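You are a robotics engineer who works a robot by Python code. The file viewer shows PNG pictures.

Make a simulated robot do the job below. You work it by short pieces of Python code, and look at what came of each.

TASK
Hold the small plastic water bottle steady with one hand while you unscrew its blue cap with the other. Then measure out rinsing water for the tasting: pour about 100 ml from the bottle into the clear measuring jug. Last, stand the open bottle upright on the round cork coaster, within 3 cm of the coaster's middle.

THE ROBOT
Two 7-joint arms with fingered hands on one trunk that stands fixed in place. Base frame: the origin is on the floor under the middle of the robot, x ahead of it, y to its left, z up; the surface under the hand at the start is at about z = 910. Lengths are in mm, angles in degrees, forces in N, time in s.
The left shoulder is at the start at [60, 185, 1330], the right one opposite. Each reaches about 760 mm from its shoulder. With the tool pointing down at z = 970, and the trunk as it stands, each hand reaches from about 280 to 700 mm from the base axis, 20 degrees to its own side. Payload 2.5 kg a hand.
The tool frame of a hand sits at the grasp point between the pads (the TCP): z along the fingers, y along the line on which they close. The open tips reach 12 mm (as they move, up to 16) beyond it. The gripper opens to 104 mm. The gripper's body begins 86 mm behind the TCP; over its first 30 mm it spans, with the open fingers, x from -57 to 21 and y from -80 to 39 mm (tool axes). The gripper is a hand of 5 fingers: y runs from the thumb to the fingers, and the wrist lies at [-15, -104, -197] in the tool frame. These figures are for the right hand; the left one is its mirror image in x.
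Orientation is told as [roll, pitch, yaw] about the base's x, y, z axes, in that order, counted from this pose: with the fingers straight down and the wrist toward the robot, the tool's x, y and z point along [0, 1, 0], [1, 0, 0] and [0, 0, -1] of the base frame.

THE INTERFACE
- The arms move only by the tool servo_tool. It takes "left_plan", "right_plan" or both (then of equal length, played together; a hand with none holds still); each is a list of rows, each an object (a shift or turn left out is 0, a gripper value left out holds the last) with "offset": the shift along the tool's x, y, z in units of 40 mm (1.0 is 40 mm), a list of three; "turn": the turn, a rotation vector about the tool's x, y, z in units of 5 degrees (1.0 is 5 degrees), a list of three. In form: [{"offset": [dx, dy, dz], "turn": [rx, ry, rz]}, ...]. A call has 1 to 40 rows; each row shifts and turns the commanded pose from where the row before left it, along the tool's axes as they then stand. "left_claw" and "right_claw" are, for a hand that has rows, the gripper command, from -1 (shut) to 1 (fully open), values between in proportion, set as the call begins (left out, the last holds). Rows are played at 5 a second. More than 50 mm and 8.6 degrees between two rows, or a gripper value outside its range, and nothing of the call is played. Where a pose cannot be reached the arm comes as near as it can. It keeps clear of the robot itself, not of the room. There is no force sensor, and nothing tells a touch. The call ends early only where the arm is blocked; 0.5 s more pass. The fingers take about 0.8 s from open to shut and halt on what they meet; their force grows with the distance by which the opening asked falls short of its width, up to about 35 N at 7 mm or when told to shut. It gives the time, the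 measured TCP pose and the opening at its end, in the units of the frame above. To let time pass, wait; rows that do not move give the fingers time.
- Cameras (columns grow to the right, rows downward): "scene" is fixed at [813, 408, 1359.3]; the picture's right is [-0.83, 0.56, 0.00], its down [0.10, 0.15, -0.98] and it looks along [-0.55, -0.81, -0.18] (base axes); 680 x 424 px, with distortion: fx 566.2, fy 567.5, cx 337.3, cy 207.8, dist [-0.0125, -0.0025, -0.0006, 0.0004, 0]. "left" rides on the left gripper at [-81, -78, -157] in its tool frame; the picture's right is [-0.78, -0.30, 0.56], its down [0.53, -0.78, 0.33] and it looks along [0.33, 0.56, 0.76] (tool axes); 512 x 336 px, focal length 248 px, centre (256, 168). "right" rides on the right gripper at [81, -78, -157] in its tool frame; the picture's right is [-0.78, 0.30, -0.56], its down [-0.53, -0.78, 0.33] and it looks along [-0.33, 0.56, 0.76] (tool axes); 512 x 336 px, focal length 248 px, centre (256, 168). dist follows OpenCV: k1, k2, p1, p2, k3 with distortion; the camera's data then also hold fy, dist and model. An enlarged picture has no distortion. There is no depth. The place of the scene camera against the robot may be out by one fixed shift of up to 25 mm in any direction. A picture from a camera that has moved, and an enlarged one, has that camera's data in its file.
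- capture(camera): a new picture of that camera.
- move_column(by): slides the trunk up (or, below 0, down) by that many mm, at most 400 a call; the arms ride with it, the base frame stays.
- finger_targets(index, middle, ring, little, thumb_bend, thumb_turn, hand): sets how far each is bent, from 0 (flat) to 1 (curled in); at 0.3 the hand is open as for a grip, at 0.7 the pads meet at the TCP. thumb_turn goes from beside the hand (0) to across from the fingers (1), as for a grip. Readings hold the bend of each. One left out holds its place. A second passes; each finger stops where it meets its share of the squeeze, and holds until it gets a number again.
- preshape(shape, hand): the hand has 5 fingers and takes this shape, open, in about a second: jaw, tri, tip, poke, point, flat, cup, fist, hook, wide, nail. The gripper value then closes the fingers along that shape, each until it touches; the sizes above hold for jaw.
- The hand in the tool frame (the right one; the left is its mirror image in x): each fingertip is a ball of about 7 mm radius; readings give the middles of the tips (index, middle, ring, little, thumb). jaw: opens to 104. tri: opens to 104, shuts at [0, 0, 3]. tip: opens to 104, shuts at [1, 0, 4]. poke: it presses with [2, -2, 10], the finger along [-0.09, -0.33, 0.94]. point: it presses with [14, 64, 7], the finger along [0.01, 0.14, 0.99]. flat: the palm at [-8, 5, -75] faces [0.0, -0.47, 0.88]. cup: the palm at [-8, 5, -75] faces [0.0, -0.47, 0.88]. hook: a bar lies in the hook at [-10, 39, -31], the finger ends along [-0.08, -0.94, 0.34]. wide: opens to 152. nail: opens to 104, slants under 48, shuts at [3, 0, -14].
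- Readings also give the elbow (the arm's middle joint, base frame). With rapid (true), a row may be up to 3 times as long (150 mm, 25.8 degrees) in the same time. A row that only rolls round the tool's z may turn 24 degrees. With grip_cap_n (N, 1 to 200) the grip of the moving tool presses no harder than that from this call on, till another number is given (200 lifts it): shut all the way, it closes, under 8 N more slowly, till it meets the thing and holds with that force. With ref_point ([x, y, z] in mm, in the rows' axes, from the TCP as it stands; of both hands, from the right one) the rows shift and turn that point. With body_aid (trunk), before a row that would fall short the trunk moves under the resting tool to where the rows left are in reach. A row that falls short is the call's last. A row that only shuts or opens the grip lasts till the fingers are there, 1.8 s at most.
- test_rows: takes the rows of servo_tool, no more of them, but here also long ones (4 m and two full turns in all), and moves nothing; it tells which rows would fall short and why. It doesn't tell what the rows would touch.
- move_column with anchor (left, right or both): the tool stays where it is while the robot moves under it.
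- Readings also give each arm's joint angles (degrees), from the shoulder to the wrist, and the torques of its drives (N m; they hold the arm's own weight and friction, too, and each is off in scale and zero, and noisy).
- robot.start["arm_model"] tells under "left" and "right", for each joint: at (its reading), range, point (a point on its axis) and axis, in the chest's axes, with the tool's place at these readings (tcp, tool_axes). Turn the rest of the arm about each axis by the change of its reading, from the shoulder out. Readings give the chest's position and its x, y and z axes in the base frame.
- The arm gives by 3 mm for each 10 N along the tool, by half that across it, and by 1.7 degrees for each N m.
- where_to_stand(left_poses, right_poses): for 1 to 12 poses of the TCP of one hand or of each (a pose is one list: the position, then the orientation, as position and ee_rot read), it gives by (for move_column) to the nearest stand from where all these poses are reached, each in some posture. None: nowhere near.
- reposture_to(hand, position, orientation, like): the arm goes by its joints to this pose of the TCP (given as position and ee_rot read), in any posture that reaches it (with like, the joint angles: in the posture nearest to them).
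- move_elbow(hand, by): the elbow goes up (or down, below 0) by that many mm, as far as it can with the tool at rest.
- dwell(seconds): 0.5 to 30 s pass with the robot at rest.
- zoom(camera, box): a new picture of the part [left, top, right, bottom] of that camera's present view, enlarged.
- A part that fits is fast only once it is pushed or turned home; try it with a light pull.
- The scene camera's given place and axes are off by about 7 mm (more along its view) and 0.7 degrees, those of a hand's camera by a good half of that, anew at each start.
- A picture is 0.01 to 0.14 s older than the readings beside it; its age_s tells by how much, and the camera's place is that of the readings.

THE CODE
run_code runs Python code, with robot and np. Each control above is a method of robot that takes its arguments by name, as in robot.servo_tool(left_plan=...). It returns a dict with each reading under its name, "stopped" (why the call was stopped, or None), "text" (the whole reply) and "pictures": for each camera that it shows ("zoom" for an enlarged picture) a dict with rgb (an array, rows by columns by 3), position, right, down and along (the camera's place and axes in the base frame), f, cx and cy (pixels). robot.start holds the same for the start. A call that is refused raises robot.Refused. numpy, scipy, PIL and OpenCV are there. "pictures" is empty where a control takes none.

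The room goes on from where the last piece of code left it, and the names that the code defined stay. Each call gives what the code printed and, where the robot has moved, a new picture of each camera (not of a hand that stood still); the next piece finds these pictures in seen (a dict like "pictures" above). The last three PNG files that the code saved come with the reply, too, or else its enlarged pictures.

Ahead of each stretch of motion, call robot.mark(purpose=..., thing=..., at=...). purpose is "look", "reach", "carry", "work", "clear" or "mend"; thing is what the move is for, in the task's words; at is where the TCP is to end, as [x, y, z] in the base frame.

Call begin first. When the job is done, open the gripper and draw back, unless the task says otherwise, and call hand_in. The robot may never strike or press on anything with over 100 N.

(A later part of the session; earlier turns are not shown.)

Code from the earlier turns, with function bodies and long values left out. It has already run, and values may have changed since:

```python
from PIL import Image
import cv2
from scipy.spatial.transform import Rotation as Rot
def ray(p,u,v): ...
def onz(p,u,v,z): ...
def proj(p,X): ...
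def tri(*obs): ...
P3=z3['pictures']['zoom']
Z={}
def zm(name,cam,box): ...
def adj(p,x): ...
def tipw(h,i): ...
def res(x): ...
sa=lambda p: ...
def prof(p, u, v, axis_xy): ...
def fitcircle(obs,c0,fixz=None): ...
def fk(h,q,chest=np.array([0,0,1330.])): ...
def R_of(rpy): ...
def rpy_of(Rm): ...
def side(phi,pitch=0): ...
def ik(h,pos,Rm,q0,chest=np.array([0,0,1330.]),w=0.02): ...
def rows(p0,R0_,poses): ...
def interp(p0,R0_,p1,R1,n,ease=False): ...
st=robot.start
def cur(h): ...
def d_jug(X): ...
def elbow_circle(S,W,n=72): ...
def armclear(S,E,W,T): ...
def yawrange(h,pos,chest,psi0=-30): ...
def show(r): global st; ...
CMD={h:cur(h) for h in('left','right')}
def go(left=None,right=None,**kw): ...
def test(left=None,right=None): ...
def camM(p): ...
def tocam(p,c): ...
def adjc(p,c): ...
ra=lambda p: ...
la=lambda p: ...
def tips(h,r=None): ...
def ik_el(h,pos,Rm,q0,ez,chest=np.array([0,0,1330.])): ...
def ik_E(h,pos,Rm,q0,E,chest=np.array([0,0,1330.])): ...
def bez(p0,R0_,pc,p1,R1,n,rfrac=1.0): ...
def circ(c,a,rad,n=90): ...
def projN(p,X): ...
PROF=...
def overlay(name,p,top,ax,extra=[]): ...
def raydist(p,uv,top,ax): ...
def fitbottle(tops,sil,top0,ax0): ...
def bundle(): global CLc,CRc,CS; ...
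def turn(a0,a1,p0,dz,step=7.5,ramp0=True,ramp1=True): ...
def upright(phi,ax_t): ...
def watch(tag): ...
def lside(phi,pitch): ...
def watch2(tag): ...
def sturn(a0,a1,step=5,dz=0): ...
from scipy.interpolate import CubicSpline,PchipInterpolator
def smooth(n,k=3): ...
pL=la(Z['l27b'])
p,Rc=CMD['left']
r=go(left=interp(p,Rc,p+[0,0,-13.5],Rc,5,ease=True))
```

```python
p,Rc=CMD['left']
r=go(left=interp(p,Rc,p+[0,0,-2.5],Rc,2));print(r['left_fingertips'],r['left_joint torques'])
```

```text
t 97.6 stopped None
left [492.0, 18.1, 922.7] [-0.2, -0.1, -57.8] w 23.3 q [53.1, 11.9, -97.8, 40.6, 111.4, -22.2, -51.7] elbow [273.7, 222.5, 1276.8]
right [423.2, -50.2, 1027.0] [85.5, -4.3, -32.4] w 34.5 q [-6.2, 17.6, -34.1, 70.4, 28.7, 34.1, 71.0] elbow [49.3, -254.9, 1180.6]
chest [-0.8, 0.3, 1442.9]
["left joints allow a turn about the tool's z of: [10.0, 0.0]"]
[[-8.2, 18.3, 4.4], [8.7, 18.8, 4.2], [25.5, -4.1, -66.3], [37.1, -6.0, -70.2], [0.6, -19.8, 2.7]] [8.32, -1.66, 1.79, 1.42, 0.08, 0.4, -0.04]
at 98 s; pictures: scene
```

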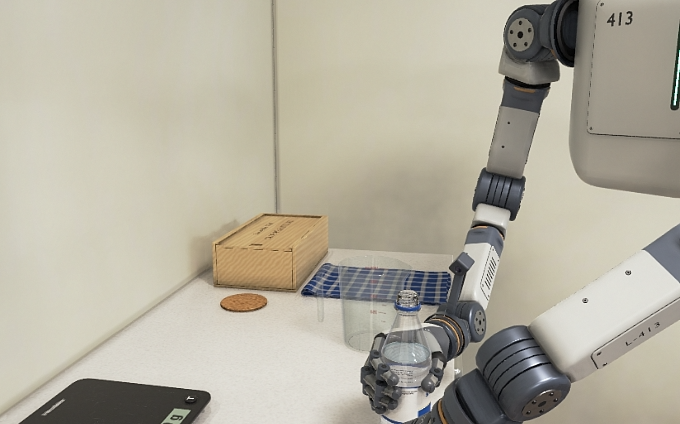

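```python
p,Rc=CMD['left'];park=np.array([420,150,1130.])
robot.mark(purpose='clear',thing='blue cap',at=list(map(float,park)))
path=[(p+[0,0,0.7],Rc),(p+[0,0,1.5],Rc)]+bez(p+[0,0,1.5],Rc,p+[0,5,130],park,R_of([0,0,-58]),14)
test(left=path)
r=go(left=path,left_claw=0.1)
zm('l29','left',[250,60,450,220]);zm('s29','scene',[340,275,490,424]);zm('r29','right',[120,60,400,330])
```

```text
['every row is in reach', 'left fingertips at the last pose, as now bent (base frame): [[421.0, 131.0, 1126.0], [436.0, 139.0, 1126.0], [438.0, 167.0, 1196.0], [447.0, 175.0, 1201.0], [408.0, 167.0, 1127.0]]']
t 102.1 stopped None
left [417.0, 150.7, 1130.5] [0.1, -0.1, -58.2] w 56.7 q [94.7, 60.2, -121.0, 108.8, 94.4, -27.6, -17.0] elbow [208.2, 409.2, 1441.0]
right [423.5, -50.3, 1026.8] [85.4, -4.3, -32.5] w 34.5 q [-6.2, 17.6, -34.1, 70.4, 28.7, 34.0, 71.0] elbow [49.3, -254.9, 1180.6]
chest [-0.4, 0.2, 1443.3]
["left joints allow a turn about the tool's z of: [0.0, 0.0]"]
at 102 s; pictures: scene, left, l29.png, s29.png, r29.png
```

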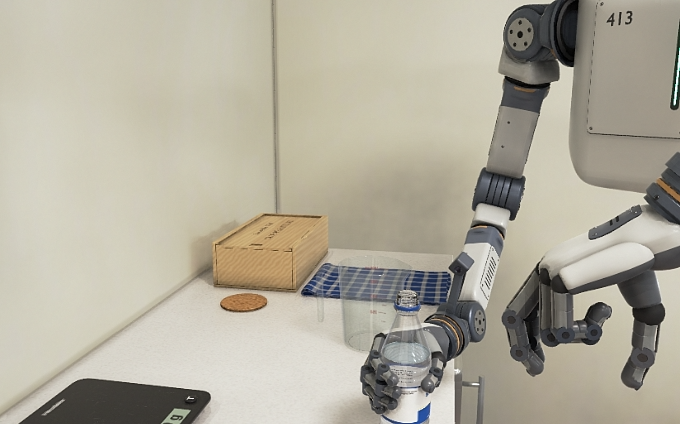

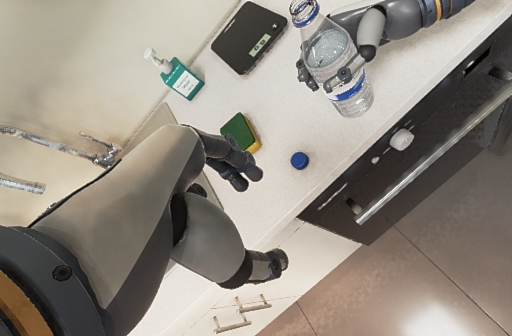

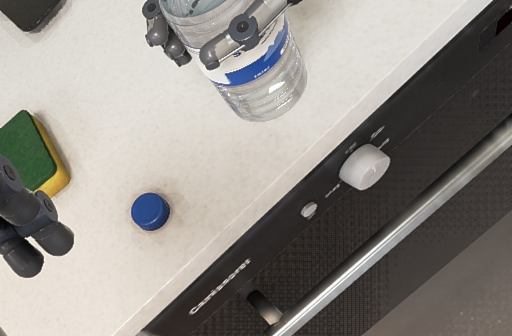

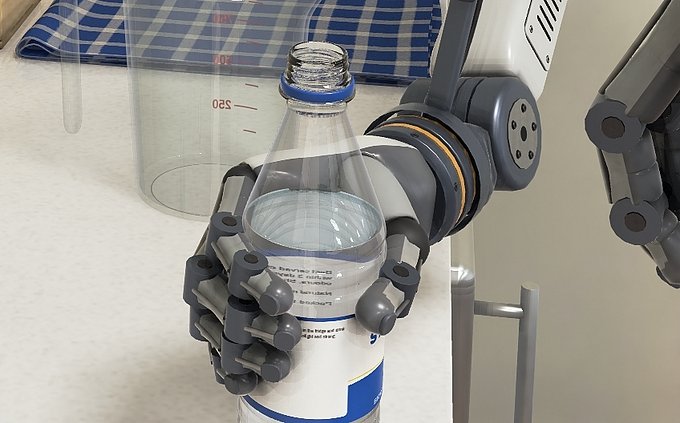

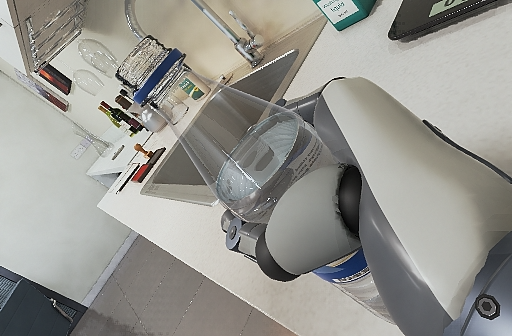

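```python
zm('l29b','left',[275,0,395,125]);zm('s29j','scene',[330,290,410,360])
# retained volume against tilt
HP=np.array([(0,26),(2,28.3),(6,29.8),(31,30.6),(70,31.2),(112,31.3),(130,30.6),(141.5,29.6),(150,27.1),(165.5,20.8),(180,15.2),(190.5,12.1),(197,10.9),(214,10.9)])
hs=np.linspace(0.8,214,800);rs=np.interp(hs,HP[:,0],HP[:,1]);dh=hs[1]-hs[0]
def vol_h(h): return (np.pi*rs[hs<h]**2).sum()*dh/1000
def ret(th,head=0):
    t=np.radians(th);lvl=214*np.cos(t)-10.9*np.sin(t)+head
    y=np.clip((lvl-hs*np.cos(t))/np.sin(t)/rs,-1,1)
    return (rs**2*(np.pi/2+np.arcsin(y)+y*np.sqrt(1-y*y))).sum()*dh/1000
V0=vol_h(141.5);print(V0,vol_h(214))
for th in range(56,90,2):print(th,round(V0-ret(th)),round(V0-ret(th,3)),round(V0-ret(th,6)))
```

```text
418.31934837723185 497.78672668898923
56 -73 -75 -77
58 -72 -75 -77
60 -70 -74 -76
62 -67 -72 -76
64 -63 -70 -75
66 -58 -66 -73
68 -51 -61 -69
70 -42 -54 -64
72 -31 -45 -57
74 -17 -33 -48
76 2 -17 -35
78 28 4 -17
80 63 34 8
82 104 73 43
84 150 117 85
86 196 164 130
88 242 210 177
at 102 s; pictures: l29b.png, s29j.png
```

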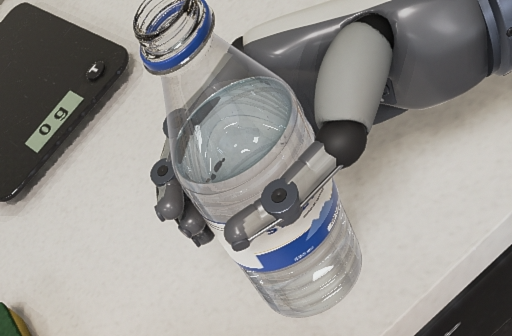

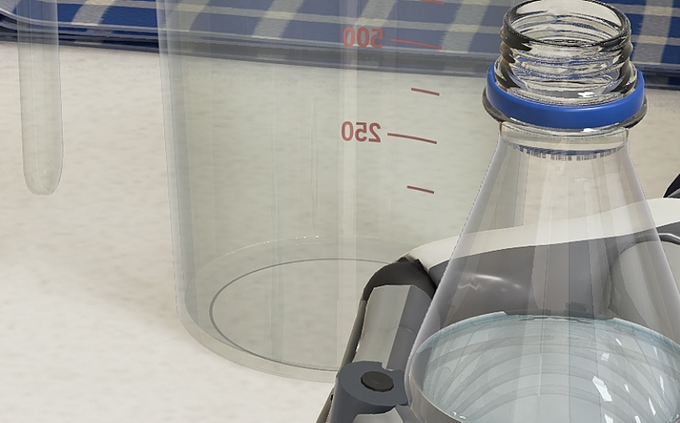

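```python
PROF0=PROF;PROF=[(d-2.5,r_) for d,r_ in PROF0[2:]];PROF=[(0,12),(8,13.5)]+PROF
top,ax,e=fitbottle([(sa(Z['s27']),(328,181)),(ra(Z['r27']),(168,130)),(la(Z['l29b']),(166,12))],[(sa(Z['s29']),(240,410),(382,410)),(sa(Z['s29']),(243,225),(387,225)),(la(Z['l29b']),(262,298),(359,240)),(la(Z['l29b']),(171,160),(297,88))],[409,-76,1124.5],np.array([0,0,1.]))
ax/=np.linalg.norm(ax);p,r_=cur('right');m_t=r_.T@(top-p);ax_t=r_.T@ax
with np.printoptions(precision=3):print(top,ax,e,'tool',m_t,ax_t)
overlay('o1',la(Z['l29b']),top,ax,tips('right'));overlay('o2',sa(Z['s29']),top,ax,tips('right'));overlay('o3',ra(Z['r29']),top,ax,tips('right'))
print('rim',fitcircle([(sa(Z['s_jugtop']),[(197,92),(225,62),(290,44),(360,38),(440,41),(500,51),(300,142),(450,153),(230,122)]),(ra(Z['r_jug']),[(330,58),(250,72),(165,116),(100,178),(420,78),(480,145),(497,230),(487,300)])],[234,-370,62,1060]))
print('ring',fitcircle([(sa(Z['s_jug']),[(298,356),(378,323),(460,360),(380,390)]),(ra(Z['r_jug']),[(142,260),(295,115),(381,195),(330,293),(200,152)])],[234,-370,42,912]))
print('ring l',tri((sa(Z['s_jug']),379,356),(la(Z['l17']),280,268),(ra(Z['r_jug']),263,227)))
print('coaster',tri((sa(Z['s_coaster']),328,216),(la(Z['l19']),371,43),(la(Z['l17']),279,76),(ra(P3),241,279)),onz(sa(Z['s_coaster']),328,216,917),onz(la(Z['l19']),371,43,917),onz(ra(P3),241,279,917))
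print(CMD['right'][0]-p,rpy_of(CMD['right'][1]))
```

```text
[ 408.866  -74.815 1122.9  ] [0.027 0.028 0.999] [-0.112  0.647 -1.166 -0.381  1.367 -2.111  0.602 -1.991  3.291 -0.021
  0.03  -0.069  0.171] tool [ 93.17    8.033 -36.127] [ 0.996  0.083 -0.042]
rim (array([ 234.5, -372.9,   59.7, 1055. ]), array([-2.1, -0.8, -0.3, -0.2, -0.3, -0.6, -0.8,  0.5, -1.2,  0.5,  0.4,
        0.2, -0.5,  1. , -0.1,  0.3,  1.6]))
ring (array([ 235. , -372.4,   40.7,  910.4]), array([-2.3, -1. ,  0.9, -0.3, -0.4,  0.8,  2. , -0.4, -0.3]))
ring l (array([ 234.1, -372.5,  911.7]), [2.4, 2.7, 0.5])
coaster (array([ 339.3, -686.9,  908.6]), [1.8, 3.7, 1.5, 4.6]) [ 346.4 -670.8  917. ] [ 345.5 -663.7  917. ] [ 333.7 -679.7  917. ]
[-2.   1.7 -1.4] [ 85.6  -4.2 -32. ]
at 102 s; pictures: o1.png, o2.png, o3.png
```

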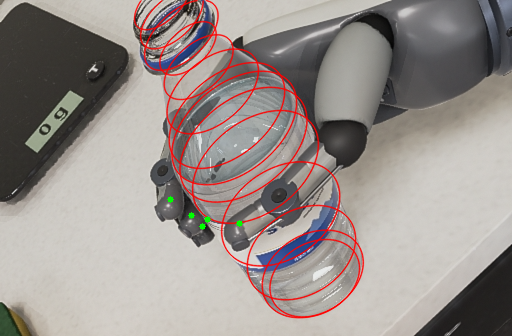

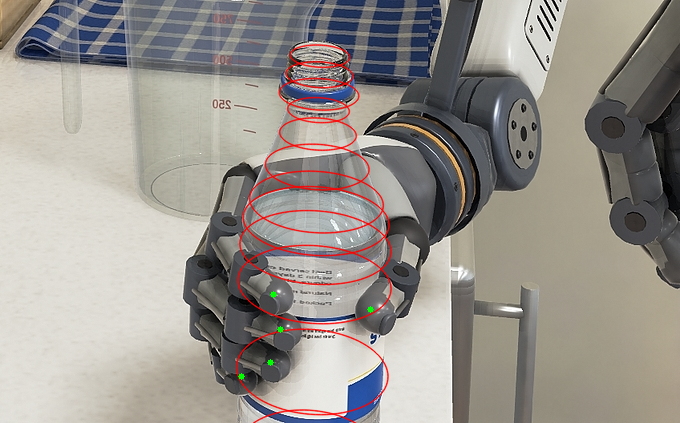

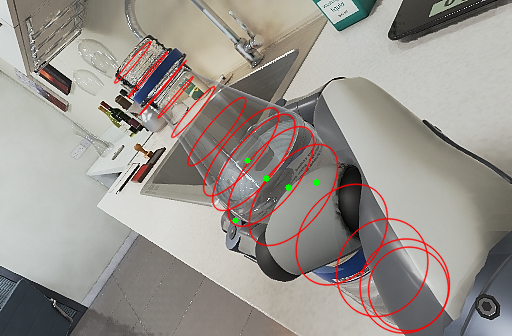

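```python
J=np.array([234.5,-372.5]);m_t=np.array([94,8.3,-37.]);ax_t=np.array([0.996,0.08,-0.05]);ax_t/=np.linalg.norm(ax_t)
dirv=lambda a:np.array([np.cos(np.radians(a)),np.sin(np.radians(a)),0])
def bpose(M,phi,gam=85,th=0):
    Rk=Rot.from_rotvec(np.cross([0,0,1],dirv(gam))*np.radians(th)).as_matrix()@upright(phi,ax_t)
    return np.array(M)-Rk@m_t,Rk
def gpose(G,phi,gam=85,th=0):
    a=np.cos(np.radians(th))*np.array([0,0,1])+np.sin(np.radians(th))*dirv(gam)
    return bpose(np.array(G)+95*a,phi,gam,th)
def d_box(X):
    X=np.atleast_2d(X);c=np.array([212,-678.]);e1=np.array([0.707,-0.707]);e2=np.array([-0.707,-0.707])
    a=(X[:,:2]-c)@e1;b=(X[:,:2]-c)@e2
    return np.sqrt(np.maximum(np.maximum(-a,a-205),0)**2+np.maximum(np.maximum(-b,b-340),0)**2+np.maximum(X[:,2]-1018,0)**2)
HAND=np.array([[6,22,2,9],[-28,20,0,9],[-43,30,-13,9],[12,48,-30,11],[-10,50,-32,11],[-30,50,-32,11],[-46,48,-40,10],[12,35,-72,13],[-46,35,-75,13],[-45,-10,-100,15],[0,-20,0,9],[0,-40,-25,12],[5,-50,-75,20],[-15,-40,-115,38],[-15,-75,-158,38],[81,-78,-157,20],[45,-78,-157,10]],float)
def check(path,q,chest,every=1):
    out=[]
    for i,(p,Rk) in enumerate(path):
        q,e=ik('right',p,Rk,q,chest);P=fk('right',q,chest)[2]
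        X=p+HAND[:,:3]@Rk.T;M=p+Rk@m_t;a=Rk@ax_t
        BC=np.vstack([circ(M-a*d,a,r_,24) for d,r_ in [(0,12),(16,16),(24,12.5),(34,15.6),(48,21),(64,27.5),(73,30),(100,32),(140,32),(180,31),(213,29)]])
        t=np.linspace(0,1,15)[:,None];A=np.vstack([P[1]+(P[3]-P[1])*t,P[3]+(P[5]-P[3])*t])
        ec=elbow_circle(P[1],P[5]);low=armclear(P[1],ec[0],P[5],P[5]) if ec else -1
        if i%every==0 or i==len(path)-1:print(i,'q',q.round(),'e',round(e,1),'jug: hand',round((d_jug(X)-HAND[:,3]).min()),'bottle',round(d_jug(BC).min()),'arm',round(d_jug(A).min()-40),round(low-40),'box',round((d_box(X)-HAND[:,3]).min()),round(d_box(A).min()-40),round(d_box(BC).min()),'zmin',round(BC[:,2].min()))
    return q
GAM,PHI=85,30
MP=np.r_[J,1097]-24*dirv(GAM)
p0_,Rc=CMD['right'];G0=p0_+Rc@(m_t-95*ax_t);print(G0)
def Gof(M,th):return np.array(M)-95*(np.cos(np.radians(th))*np.array([0,0,1])+np.sin(np.radians(th))*dirv(GAM))
keyt=[0,0.1,0.22,0.42,0.58,0.72,0.86,1]
KG=np.array([G0,G0+[0,-2,50],[415,-160,1145],[405,-370,1168],[330,-500,1160],[250,-520,1130],Gof(MP+[0,-15,35],42),Gof(MP+[0,0,8],68)])
spG=PchipInterpolator(keyt,KG);spP=PchipInterpolator(keyt,[58,57,52,40,32,30,30,30]);spT=PchipInterpolator(keyt,[0,0,0,0,0,12,42,68])
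S_=smooth(40,4)
path=[gpose(spG(s),float(spP(s)),GAM,float(spT(s))) for s in S_]
rr=rows(*CMD['right'],path);print(max(np.linalg.norm(r['turn'])*5 for r in rr),max(np.linalg.norm(r['offset'])*40 for r in rr),rr[0])
pour=[bpose(MP,PHI,GAM,th) for th in(74,80,86)]
ch=np.array([0,0,1442.])
q=check(path+pour,np.array(st['right_joint angles']),ch,2)
test(right=path[1::2]+pour)
```

```text
[ 404.9  -76.2 1027.3]
6.719299271736904 32.58522894249282 {'offset': [0.06155798547318151, 0.003610760499392386, -0.0037948882672936904], 'turn': [-0.010109024819015405, 0.29761878385441365, -0.07149825895351647]}
0 q [ -5.  18. -35.  69.  28.  37.  73.] e 0.0 jug: hand 132 bottle 248 arm 83 108 box 500 436 600 zmin 911
2 q [ -7.  19. -34.  74.  29.  34.  71.] e 0.0 jug: hand 132 bottle 248 arm 84 108 box 500 436 600 zmin 924
4 q [-11.  19. -30.  83.  30.  28.  68.] e 0.0 jug: hand 133 bottle 247 arm 91 109 box 501 439 599 zmin 951
6 q [-15.  20. -25.  93.  32.  21.  66.] e 0.0 jug: hand 124 bottle 235 arm 93 103 box 494 439 587 zmin 984
8 q [-19.  24. -17. 102.  35.  15.  67.] e 0.0 jug: hand 99 bottle 203 arm 80 81 box 461 422 547 zmin 1018
10 q [-22.  29. -11. 105.  38.  14.  70.] e 0.0 jug: hand 74 bottle 166 arm 60 60 box 424 398 503 zmin 1033
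12 q [-26.  36.  -5. 104.  41.  17.  74.] e 0.0 jug: hand 55 bottle 127 arm 49 49 box 377 361 448 zmin 1042
14 q [-29.  43.  -0. 101.  44.  21.  80.] e 0.0 jug: hand 56 bottle 95 arm 53 53 box 328 316 390 zmin 1048
16 q [-32.  48.   3.  95.  45.  26.  86.] e 0.0 jug: hand 58 bottle 80 arm 56 56 box 283 275 339 zmin 1050
18 q [-36.  53.   6.  89.  46.  33.  93.] e 0.0 jug: hand 57 bottle 48 arm 55 55 box 240 236 285 zmin 1049
20 q [-41.  56.   9.  82.  46.  40.  99.] e 0.0 jug: hand 66 bottle 27 arm 72 66 box 199 204 226 zmin 1046
22 q [-46.  56.  11.  77.  46.  46. 102.] e 0.0 jug: hand 79 bottle 30 arm 93 79 box 170 193 185 zmin 1042
24 q [-51.  54.  12.  75.  45.  51. 102.] e 0.0 jug: hand 83 bottle 43 arm 113 92 box 144 197 151 zmin 1032
26 q [-52.  52.  12.  70.  42.  56.  98.] e 0.0 jug: hand 73 bottle 66 arm 133 105 box 122 206 120 zmin 1016
28 q [-49.  49.   9.  65.  38.  60.  92.] e 0.0 jug: hand 51 bottle 63 arm 137 108 box 112 211 105 zmin 995
30 q [-43.  43.   7.  60.  32.  63.  79.] e 0.0 jug: hand 13 bottle 30 arm 128 102 box 120 225 106 zmin 964
32 q [-41.  39.   7.  58.  28.  64.  66.] e 0.0 jug: hand 4 bottle 4 arm 126 101 box 132 235 103 zmin 955
34 q [-42.  39.   9.  59.  26.  64.  56.] e 0.0 jug: hand 11 bottle 1 arm 128 102 box 140 236 91 zmin 968
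36 q [-43.  38.  12.  61.  24.  63.  48.] e 0.0 jug: hand 20 bottle 5 arm 130 104 box 147 235 83 zmin 985
38 q [-44.  38.  13.  61.  23.  63.  45.] e 0.0 jug: hand 27 bottle 10 arm 132 106 box 150 233 82 zmin 997
40 q [-44.  38.  15.  62.  21.  63.  39.] e 0.0 jug: hand 35 bottle 6 arm 135 107 box 152 231 84 zmin 1011
42 q [-49.  38.  21.  69.  20.  59.  29.] e 0.0 jug: hand 46 bottle 17 arm 140 113 box 163 236 80 zmin 1053
['every row is in reach', 'right fingertips at the last pose, as now bent (base frame): [[264.0, -487.0, 1088.0], [258.0, -503.0, 1086.0], [257.0, -520.0, 1089.0], [253.0, -534.0, 1103.0], [239.0, -491.0, 1057.0]]']
at 102 s; pictures: scene
```

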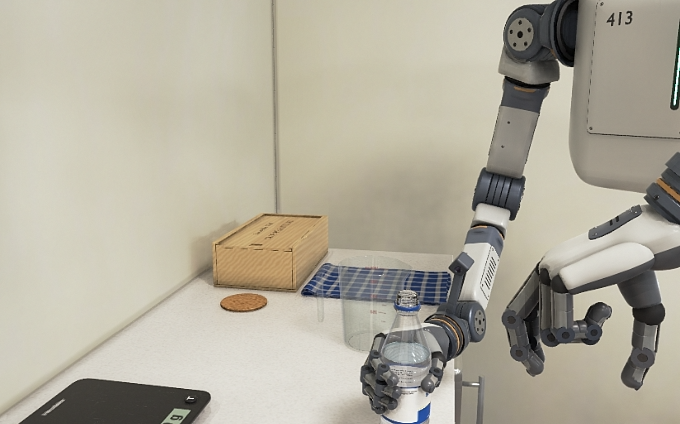

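```python
MP=np.r_[J,1106]-24*dirv(GAM)
KG=np.array([G0,G0+[0,-2,50],[418,-160,1148],[415,-370,1175],[345,-505,1170],[255,-530,1145],Gof(MP+[0,-48,66],42),Gof(MP+[0,-6,14],68)])
spG=PchipInterpolator(keyt,KG)
pg0,Rg0=gpose(G0,58);dRv=Rot.from_matrix(Rc@Rg0.T).as_rotvec();dp=p0_-pg0
path=[]
for s in S_:
    p,Rk=gpose(spG(s),float(spP(s)),GAM,float(spT(s)));f=max(0,1-s/0.2)
    path.append((p+dp*f,Rot.from_rotvec(dRv*f).as_matrix()@Rk))
rr=rows(*CMD['right'],path);print(max(np.linalg.norm(r['turn'])*5 for r in rr),max(np.linalg.norm(r['offset'])*40 for r in rr),rr[0])
pour=[bpose(MP+[0,0,-(th-75)*0.8],PHI,GAM,th) for th in(74,80,86)]
q=check((path+pour)[18:],q,ch,2)
test(right=path[1::2]+pour)
# coaster
Cc=np.array([342,-676.])
for phi in(-20,-10,0,10):
  for dz in(1442,1380):
    pc_=bpose(np.r_[Cc+[6,6],917+214],phi);print(phi,dz,end=' ');check([pc_],q,np.array([0,0,float(dz)]))
```

```text
6.719299271736904 32.51384233575005 {'offset': [0.04014726226142233, 0.003017614526026698, -0.0031035319494716446], 'turn': [-0.0005062249192961472, 0.0051404288574816, -0.001224686761941741]}
0 q [-34.  55.   4.  89.  51.  32.  90.] e 0.0 jug: hand 65 bottle 60 arm 62 62 box 244 238 293 zmin 1056
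2 q [-40.  59.   7.  82.  51.  39.  97.] e 0.0 jug: hand 74 bottle 41 arm 76 69 box 203 204 234 zmin 1055
4 q [-46.  60.   9.  78.  51.  45. 101.] e 0.0 jug: hand 88 bottle 41 arm 97 81 box 177 190 190 zmin 1052
6 q [-52.  58.  12.  75.  49.  51. 101.] e 0.0 jug: hand 95 bottle 51 arm 117 94 box 151 192 151 zmin 1043
8 q [-54.  55.  12.  71.  46.  57.  98.] e 0.0 jug: hand 90 bottle 73 arm 140 109 box 126 201 114 zmin 1030
10 q [-53.  53.  11.  67.  43.  60.  92.] e 0.0 jug: hand 74 bottle 81 arm 149 115 box 117 208 93 zmin 1015
12 q [-50.  49.  10.  64.  38.  62.  80.] e 0.0 jug: hand 52 bottle 70 arm 149 115 box 117 215 79 zmin 1000
14 q [-48.  46.  10.  63.  34.  63.  68.] e 0.0 jug: hand 39 bottle 54 arm 146 114 box 125 221 72 zmin 994
16 q [-48.  44.  11.  63.  31.  63.  58.] e 0.0 jug: hand 35 bottle 38 arm 143 112 box 135 225 72 zmin 998
18 q [-47.  42.  12.  64.  29.  63.  48.] e 0.0 jug: hand 34 bottle 26 arm 139 111 box 146 229 77 zmin 1006
20 q [-48.  41.  13.  65.  28.  62.  44.] e 0.0 jug: hand 34 bottle 22 arm 138 110 box 152 231 83 zmin 1013
22 q [-47.  40.  14.  65.  26.  62.  37.] e 0.0 jug: hand 35 bottle 16 arm 136 109 box 155 234 85 zmin 1020
24 q [-50.  39.  18.  69.  23.  60.  27.] e 0.0 jug: hand 46 bottle 17 arm 140 113 box 163 236 80 zmin 1053
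['every row is in reach', 'right fingertips at the last pose, as now bent (base frame): [[265.0, -487.0, 1088.0], [259.0, -503.0, 1086.0], [257.0, -520.0, 1089.0], [253.0, -534.0, 1103.0], [240.0, -491.0, 1057.0]]']
-20 1442 0 q [18. 35. 20.  9. 34. 41. 85.] e 21.9 jug: hand 82 bottle 196 arm 10 -41 box 36 139 70 zmin 918
-20 1380 0 q [ 3. 35. 23. 37. 52. 31. 69.] e 0.0 jug: hand 82 bottle 196 arm -1 -18 box 36 124 70 zmin 918
-10 1442 0 q [15. 38. 11.  9. 29. 42. 98.] e 26.7 jug: hand 102 bottle 196 arm 30 -41 box 32 123 70 zmin 918
-10 1380 0 q [ 3. 41. 12. 29. 41. 36. 92.] e 0.1 jug: hand 102 bottle 196 arm 28 8 box 32 100 70 zmin 918
0 1442 0 q [ 12.  41.   4.   9.  23.  44. 109.] e 35.1 jug: hand 123 bottle 196 arm 51 -41 box 30 112 70 zmin 918
0 1380 0 q [ 13.  45.   4.   9.  19.  48. 115.] e 3.9 jug: hand 123 bottle 196 arm 44 -41 box 30 80 70 zmin 918
10 1442 0 q [ 10.  44.  -2.   9.  19.  47. 118.] e 46.4 jug: hand 147 bottle 196 arm 71 -41 box 19 105 70 zmin 918
10 1380 0 q [ 11.  48.  -1.   9.  15.  52. 124.] e 16.8 jug: hand 147 bottle 196 arm 64 -41 box 19 71 70 zmin 918
at 102 s; pictures: scene
```

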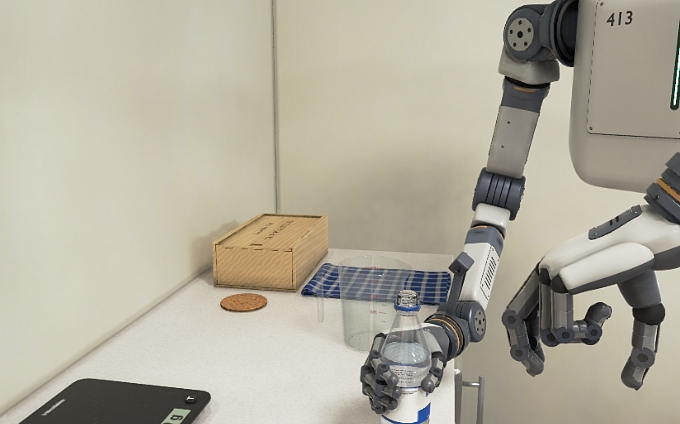

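```python
def pth(s):
    p,Rk=gpose(spG(s),float(spP(s)),GAM,float(spT(s)));f=max(0,1-s/0.2)
    return (p+dp*f,Rot.from_rotvec(dRv*f).as_matrix()@Rk)
path=[pth(s*0.8) for s in smooth(36,5)]
robot.mark(purpose='carry',thing='water bottle',at=list(map(float,path[-1][0])))
r=go(right=path);print(r['right_fingertips'],CMD['right'][0],rpy_of(CMD['right'][1]))
zm('s30','scene',[270,170,450,360]);zm('r30','right',[120,60,400,330])
```

```text
t 109.7 stopped None
left [417.0, 148.6, 1130.5] [0.1, 0.0, -58.1] w 56.7 q [96.0, 59.8, -122.6, 108.8, 95.1, -26.9, -17.1] elbow [209.8, 409.7, 1446.4]
right [261.2, -505.5, 1110.5] [69.3, -27.3, -55.3] w 34.5 q [-50.5, 47.6, 12.9, 65.1, 35.4, 60.7, 82.7] elbow [-68.9, -386.0, 1313.8]
chest [0.3, -0.2, 1442.3]
["right joints allow a turn about the tool's z of: [40.0, -30.0]"]
[[6.1, 21.5, 4.3], [-11.6, 17.5, -0.4], [-27.0, 17.3, -1.6], [-41.9, 28.1, -13.7], [1.2, -18.0, -0.1]] [ 261.4 -505.4 1108.7] [ 69.5 -27.1 -55.1]
at 110 s; pictures: scene, right, s30.png, r30.png
```

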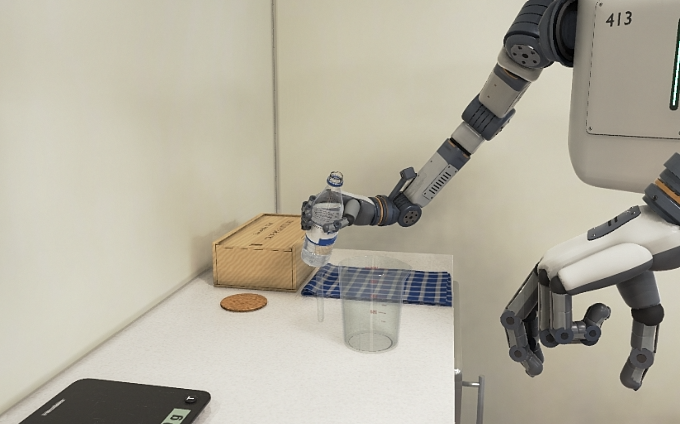

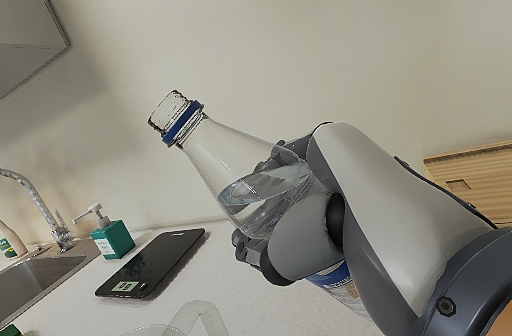

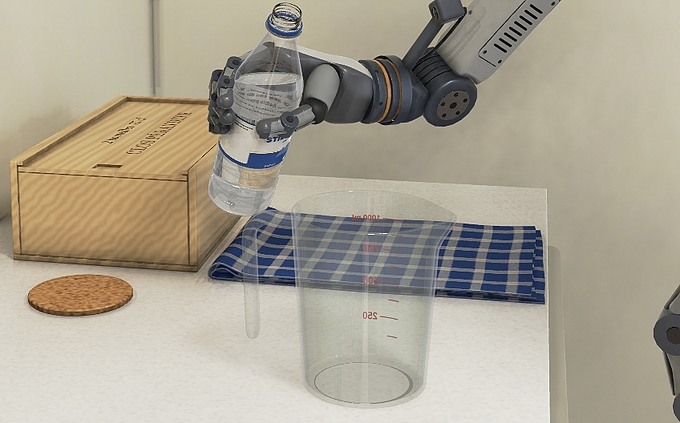

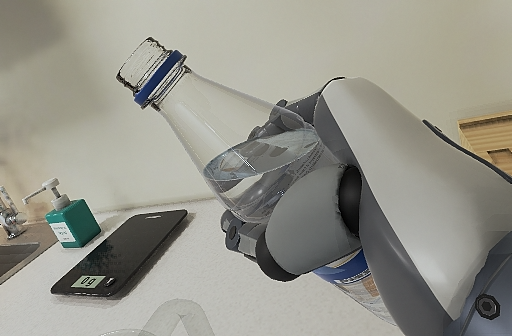

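```python
zm('s_empty','scene',[330,290,412,360])
path=[pth(0.8+0.2*s) for s in smooth(15,4)]
robot.mark(purpose='work',thing='water bottle',at=list(map(float,path[-1][0])))
r=go(right=path);print(r['right_fingertips'],CMD['right'][0],rpy_of(CMD['right'][1]))
zm('s31','scene',[290,200,430,360]);zm('r31','right',[20,50,340,336])
p,r_=cur('right');M=p+r_@m_t;a=r_@ax_t;print(M,np.degrees(np.arccos(a[2])))
def ovj(name,p_,M,a):
    overlay(name,p_,M,a);im=np.array(Image.open(name+'.png'))
    for c,rad in((np.r_[J,1055],59.5),(np.r_[J,911],40.7)):
        cv2.polylines(im,[np.round(projN(p_,circ(c,np.array([0,0,1.]),rad))).astype(np.int32)],False,(0,200,0),1,cv2.LINE_AA)
    Image.fromarray(im).save(name+'.png')
ovj('o1',sa(Z['s31']),M,a);ovj('o2',ra(Z['r31']),M,a)
```

```text
t 113.2 stopped None
left [416.9, 148.6, 1130.5] [0.1, 0.0, -58.1] w 56.7 q [96.0, 59.8, -122.6, 108.8, 95.1, -26.9, -17.1] elbow [209.8, 409.7, 1446.4]
right [249.6, -485.8, 1067.6] [27.6, -52.0, -27.2] w 31.7 q [-47.4, 39.0, 16.6, 65.8, 23.2, 60.5, 44.9] elbow [-78.5, -361.7, 1288.9]
chest [0.3, -0.2, 1442.3]
["right joints allow a turn about the tool's z of: [230.0, -360.0]"]
[[6.3, 20.9, 2.0], [-11.5, 13.7, 0.3], [-26.6, 17.3, -1.0], [-43.1, 27.9, -12.2], [2.0, -18.3, 0.5]] [ 251.2 -486.4 1066.4] [ 27.6 -51.9 -27.1]
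[ 230.9 -401.8 1121.1] 68.0225189751845
at 114 s; pictures: scene, right, r31.png, o1.png, o2.png
```

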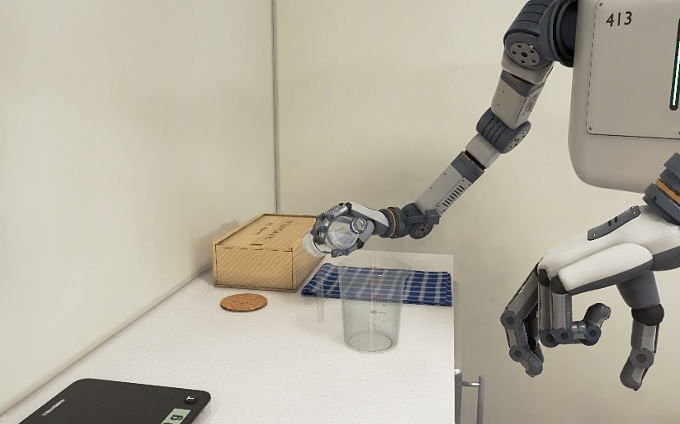

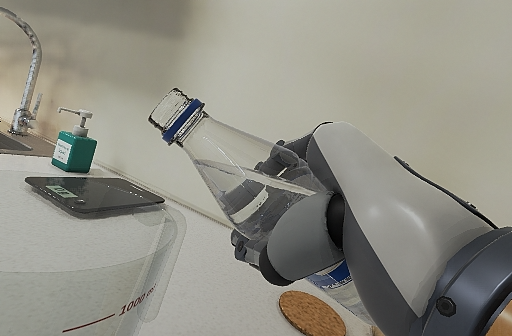

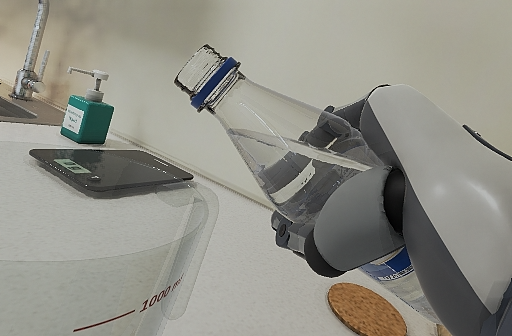

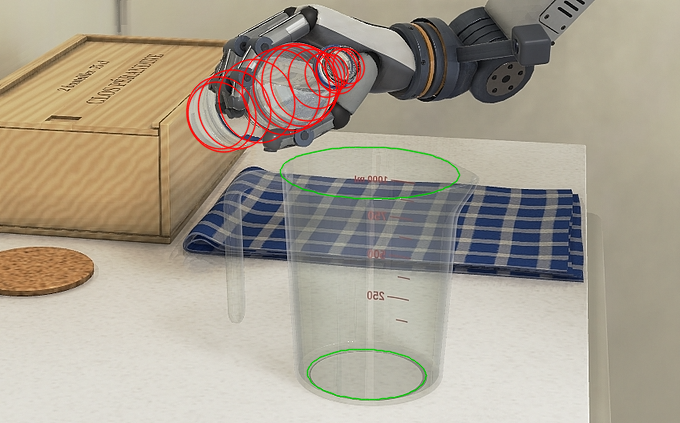

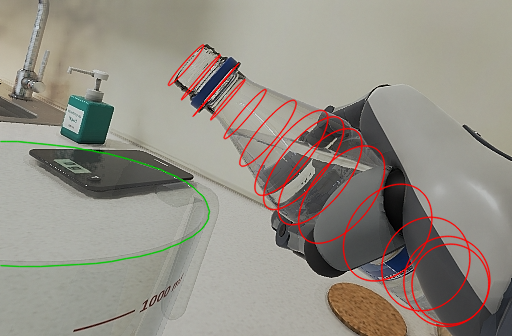

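```python
from scipy.optimize import brentq
print([ (th,round(brentq(lambda h:ret(th,h)-V0,-40,40),1)) for th in(66,68,70,72,74,76,78)])
MP=np.r_[J,1106]-22*dirv(GAM)
def ppose(th): return bpose(MP+[0,0,-(th-75)*0.8],PHI,GAM,th)
TH=77
r=go(right=interp(*CMD['right'],*ppose(TH),9,ease=True))
def look(tag):
    p,r_=cur('right');print('mouth',p+r_@m_t,'tilt',round(np.degrees(np.arccos((r_@ax_t)[2])),2))
    zm('r'+tag,'right',[100,70,300,240]);zm('s'+tag,'scene',[330,290,412,360])
look('32')
```

```text
[(66, -14.8), (68, -11.9), (70, -8.9), (72, -5.9), (74, -2.8), (76, 0.3), (78, 3.6)]
t 116.0 stopped None
left [416.9, 148.7, 1130.5] [0.1, 0.0, -58.1] w 56.7 q [96.0, 59.8, -122.6, 108.8, 95.1, -26.9, -17.1] elbow [209.8, 409.7, 1446.4]
right [251.0, -485.9, 1064.9] [12.8, -54.6, -15.6] w 31.5 q [-47.7, 37.4, 18.5, 67.3, 20.6, 59.7, 36.5] elbow [-84.6, -354.2, 1285.9]
chest [0.2, -0.2, 1442.3]
["right joints allow a turn about the tool's z of: [70.0, -240.0]"]
mouth [ 233.4 -394.3 1104.6] tilt 77.22
at 116 s; pictures: scene, right, r32.png, s32.png
```

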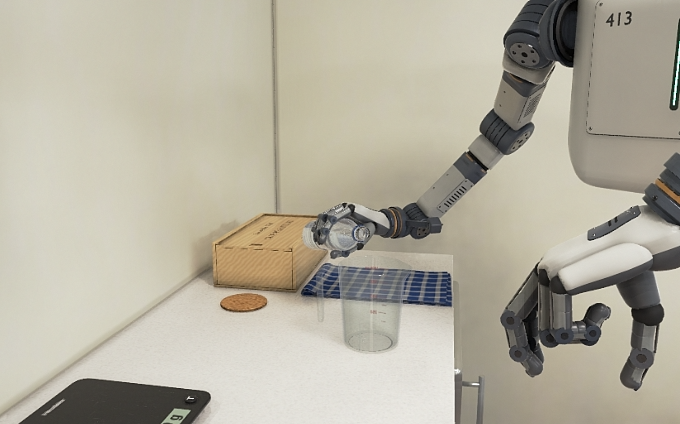

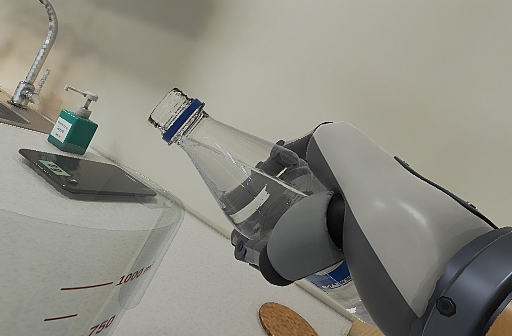

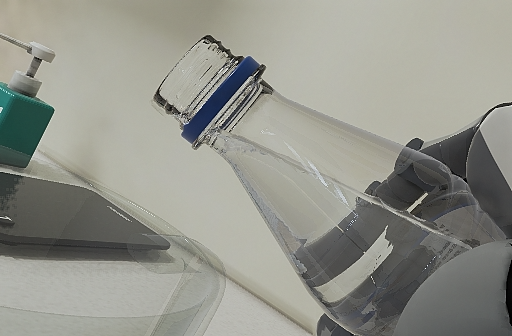

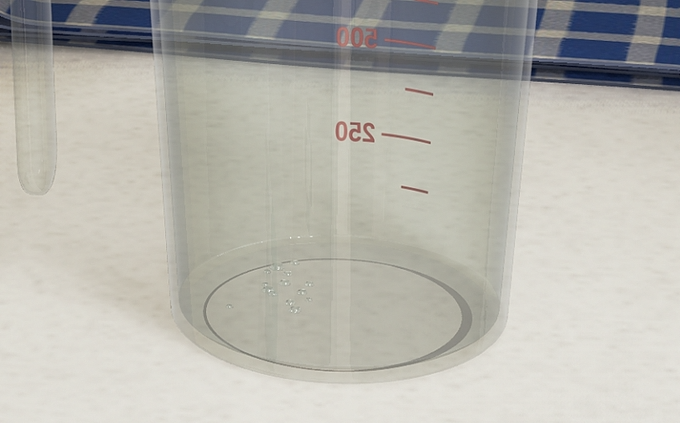

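```python
print(onz(sa(Z['s32']),285,285,912))
TH=81
r=go(right=interp(*CMD['right'],*ppose(TH),8,ease=True)+[ppose(TH)]*2)
look('33');zm('s33b','scene',[310,200,420,360])
```

```text
[ 237.9 -392.1  912. ]
t 118.5 stopped None
left [416.9, 148.7, 1130.5] [0.1, 0.0, -58.1] w 56.7 q [96.0, 59.8, -122.6, 108.8, 95.1, -26.9, -17.1] elbow [209.8, 409.7, 1446.4]
right [250.9, -489.9, 1066.7] [6.2, -55.0, -10.1] w 31.5 q [-48.5, 37.1, 19.8, 68.5, 19.8, 58.8, 33.3] elbow [-85.6, -353.1, 1287.6]
chest [0.2, -0.2, 1442.3]
["right joints allow a turn about the tool's z of: [70.0, -230.0]"]
mouth [ 233.4 -395.9 1100.4] tilt 81.04
at 121 s; pictures: scene, right, r33.png, s33.png, s33b.png
```

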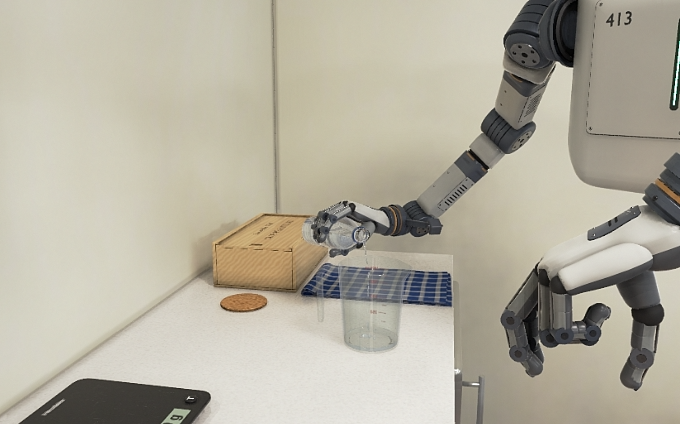

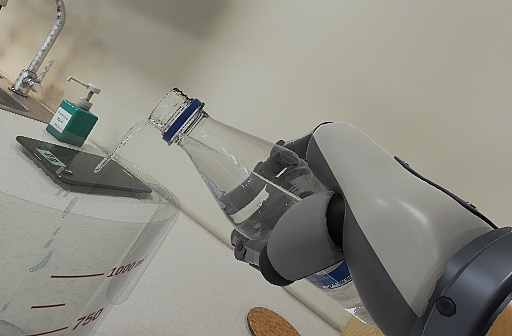

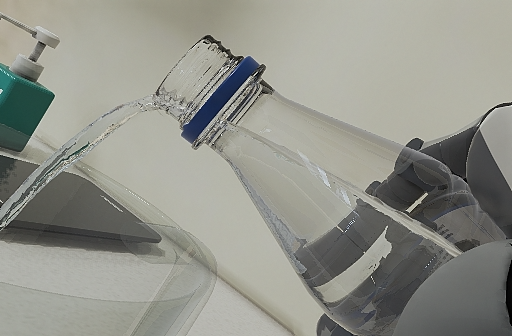

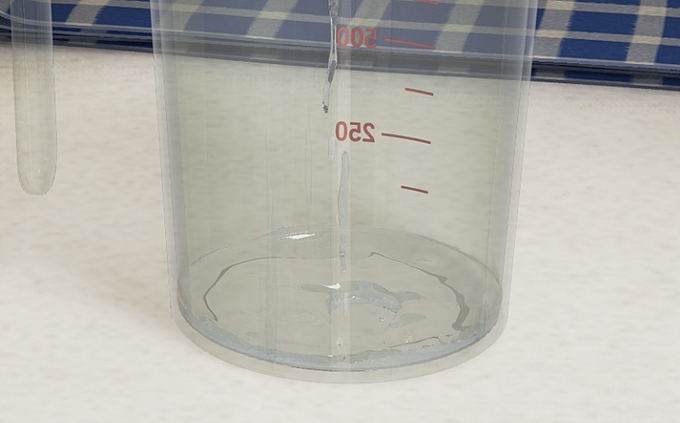

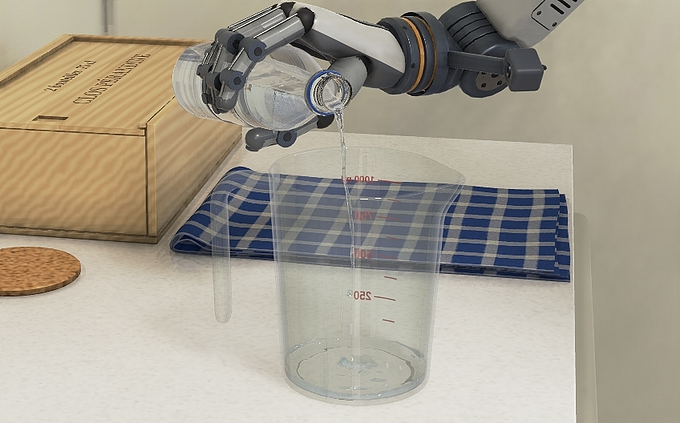

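```python
pe=sa(Z['s_empty'])
def rj(z): return 46.8+(z-911)*0.083
def wall(p_,u,v,far=True):
    o,d=ray(p_,u,v);ts=np.linspace(900,1200,6000);X=o+ts[:,None]*d;f=np.linalg.norm(X[:,:2]-J,axis=1)-rj(X[:,2])
    i=np.where(np.diff(np.sign(f)))[0];return X[i[-1] if far else i[0]]
for uv in[(171,310),(508,310),(162,150),(522,150),(156,30),(531,30)]:print(prof(pe,*uv,J))
marks={125:(415,189),250:(415,139),375:(419,91.5),500:(419,44)}
mz={k:wall(pe,*uv)[2] for k,uv in marks.items()};print(mz)
cf=np.polyfit(list(mz),list(mz.values()),2);print('z0',np.polyval(cf,0),'z100',np.polyval(cf,100))
def lev(tag,vs=(50,100)):
    p_=sa(Z[tag]);im=p_['rgb'].copy()
    for v in vs:
        z=np.polyval(cf,v);U_=projN(p_,circ(np.r_[J,z],np.array([0,0,1.]),rj(z)-0.7,40))
        for u in U_:cv2.circle(im,tuple(np.round(u).astype(int)),1,(255,0,0) if v==100 else (0,150,0),-1)
        print(v,'front v',U_[:,1].max().round(1),'back v',U_[:,1].min().round(1))
    Image.fromarray(im).save('lev.png')
zm('s34','scene',[330,290,412,360]);lev('s34');zm('r34','right',[100,70,300,240])
```

```text
(-48.7, 910.0)
(52.3, 913.2)
(-51.6, 960.9)
(55.2, 964.0)
(-53.5, 998.5)
(57.0, 1001.4)
{125: np.float64(932.5585169438671), 250: np.float64(948.3358534115723), 375: np.float64(963.5636927824371), 500: np.float64(978.4609750704492)}
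z0 916.3958883898122 z100 929.3699510008037
50 front v 338.4 back v 209.3
100 front v 318.1 back v 189.2
at 127 s; pictures: s34.png, lev.png, r34.png
```

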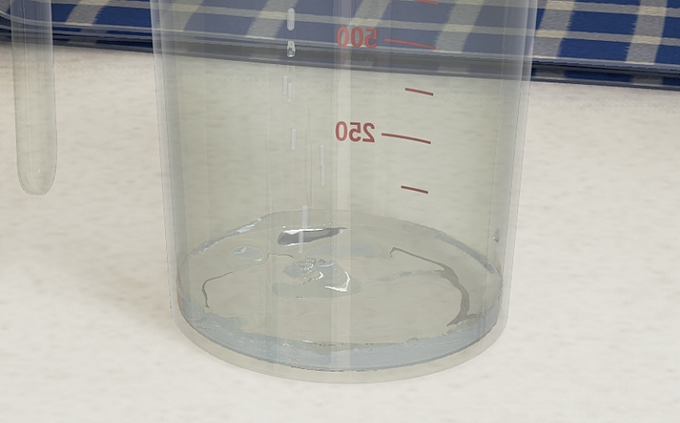

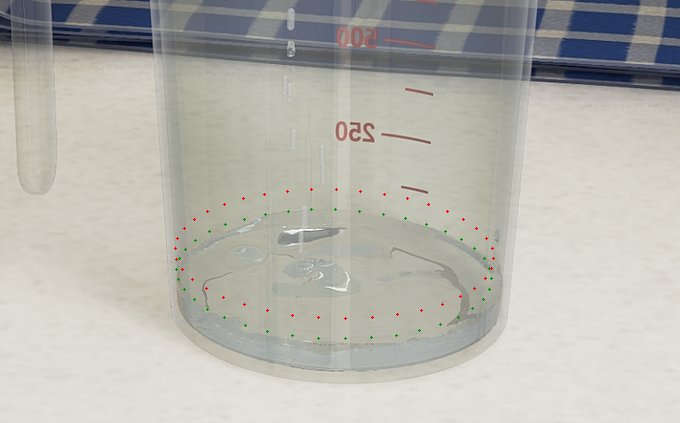

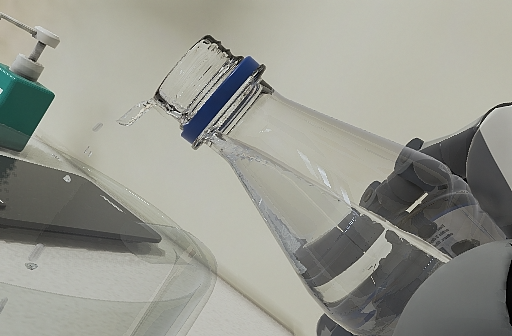

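```python
TH=82.9
r=go(right=interp(*CMD['right'],*ppose(TH),4)+[ppose(TH)]*14)
look('35')
```

```text
t 134.2 stopped None
left [416.9, 148.7, 1130.5] [0.1, 0.0, -58.1] w 56.7 q [96.0, 59.8, -122.6, 108.8, 95.1, -26.9, -17.1] elbow [209.8, 409.7, 1446.4]
right [249.5, -490.9, 1069.4] [2.7, -55.1, -7.3] w 31.5 q [-48.9, 36.9, 20.6, 69.0, 19.3, 58.6, 31.8] elbow [-87.9, -355.0, 1291.0]
chest [0.2, -0.1, 1442.3]
["right joints allow a turn about the tool's z of: [70.0, -220.0]"]
mouth [ 232.3 -395.8 1099.9] tilt 83.05
at 136 s; pictures: scene, right, r35.png, s35.png
```

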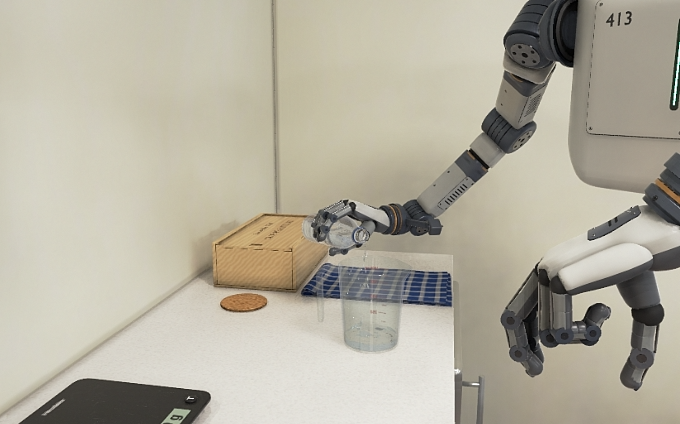

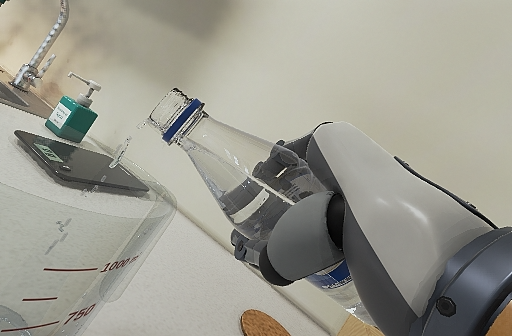

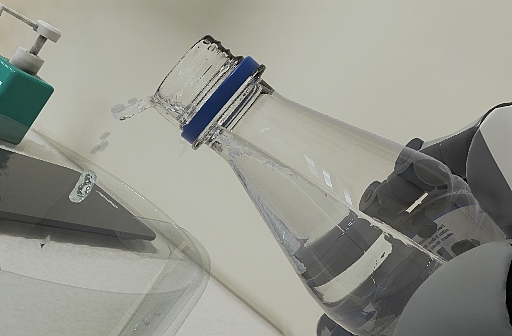

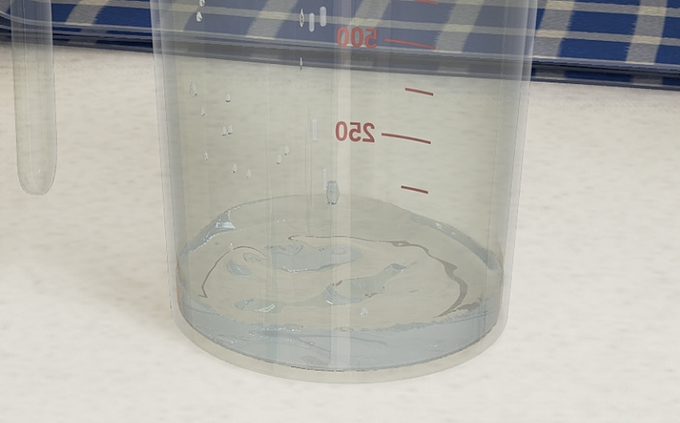

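```python
p1=bpose(MP+[0,-4,14],PHI,GAM,68)
path=interp(*CMD['right'],*p1,7,ease=True)
r=go(right=path)
look('36')
```

```text
t 141.9 stopped None
left [416.9, 148.7, 1130.4] [0.1, 0.0, -58.1] w 56.7 q [96.0, 59.8, -122.6, 108.8, 95.1, -26.9, -17.1] elbow [209.8, 409.7, 1446.4]
right [252.5, -482.0, 1065.4] [27.1, -52.0, -27.0] w 31.5 q [-47.6, 38.3, 16.9, 66.8, 23.0, 60.0, 44.0] elbow [-80.8, -357.4, 1288.3]
chest [0.3, -0.1, 1442.3]
["right joints allow a turn about the tool's z of: [230.0, -250.0]"]
mouth [ 234.2 -397.7 1118.6] tilt 68.31
at 142 s; pictures: scene, right, r36.png, s36.png
```

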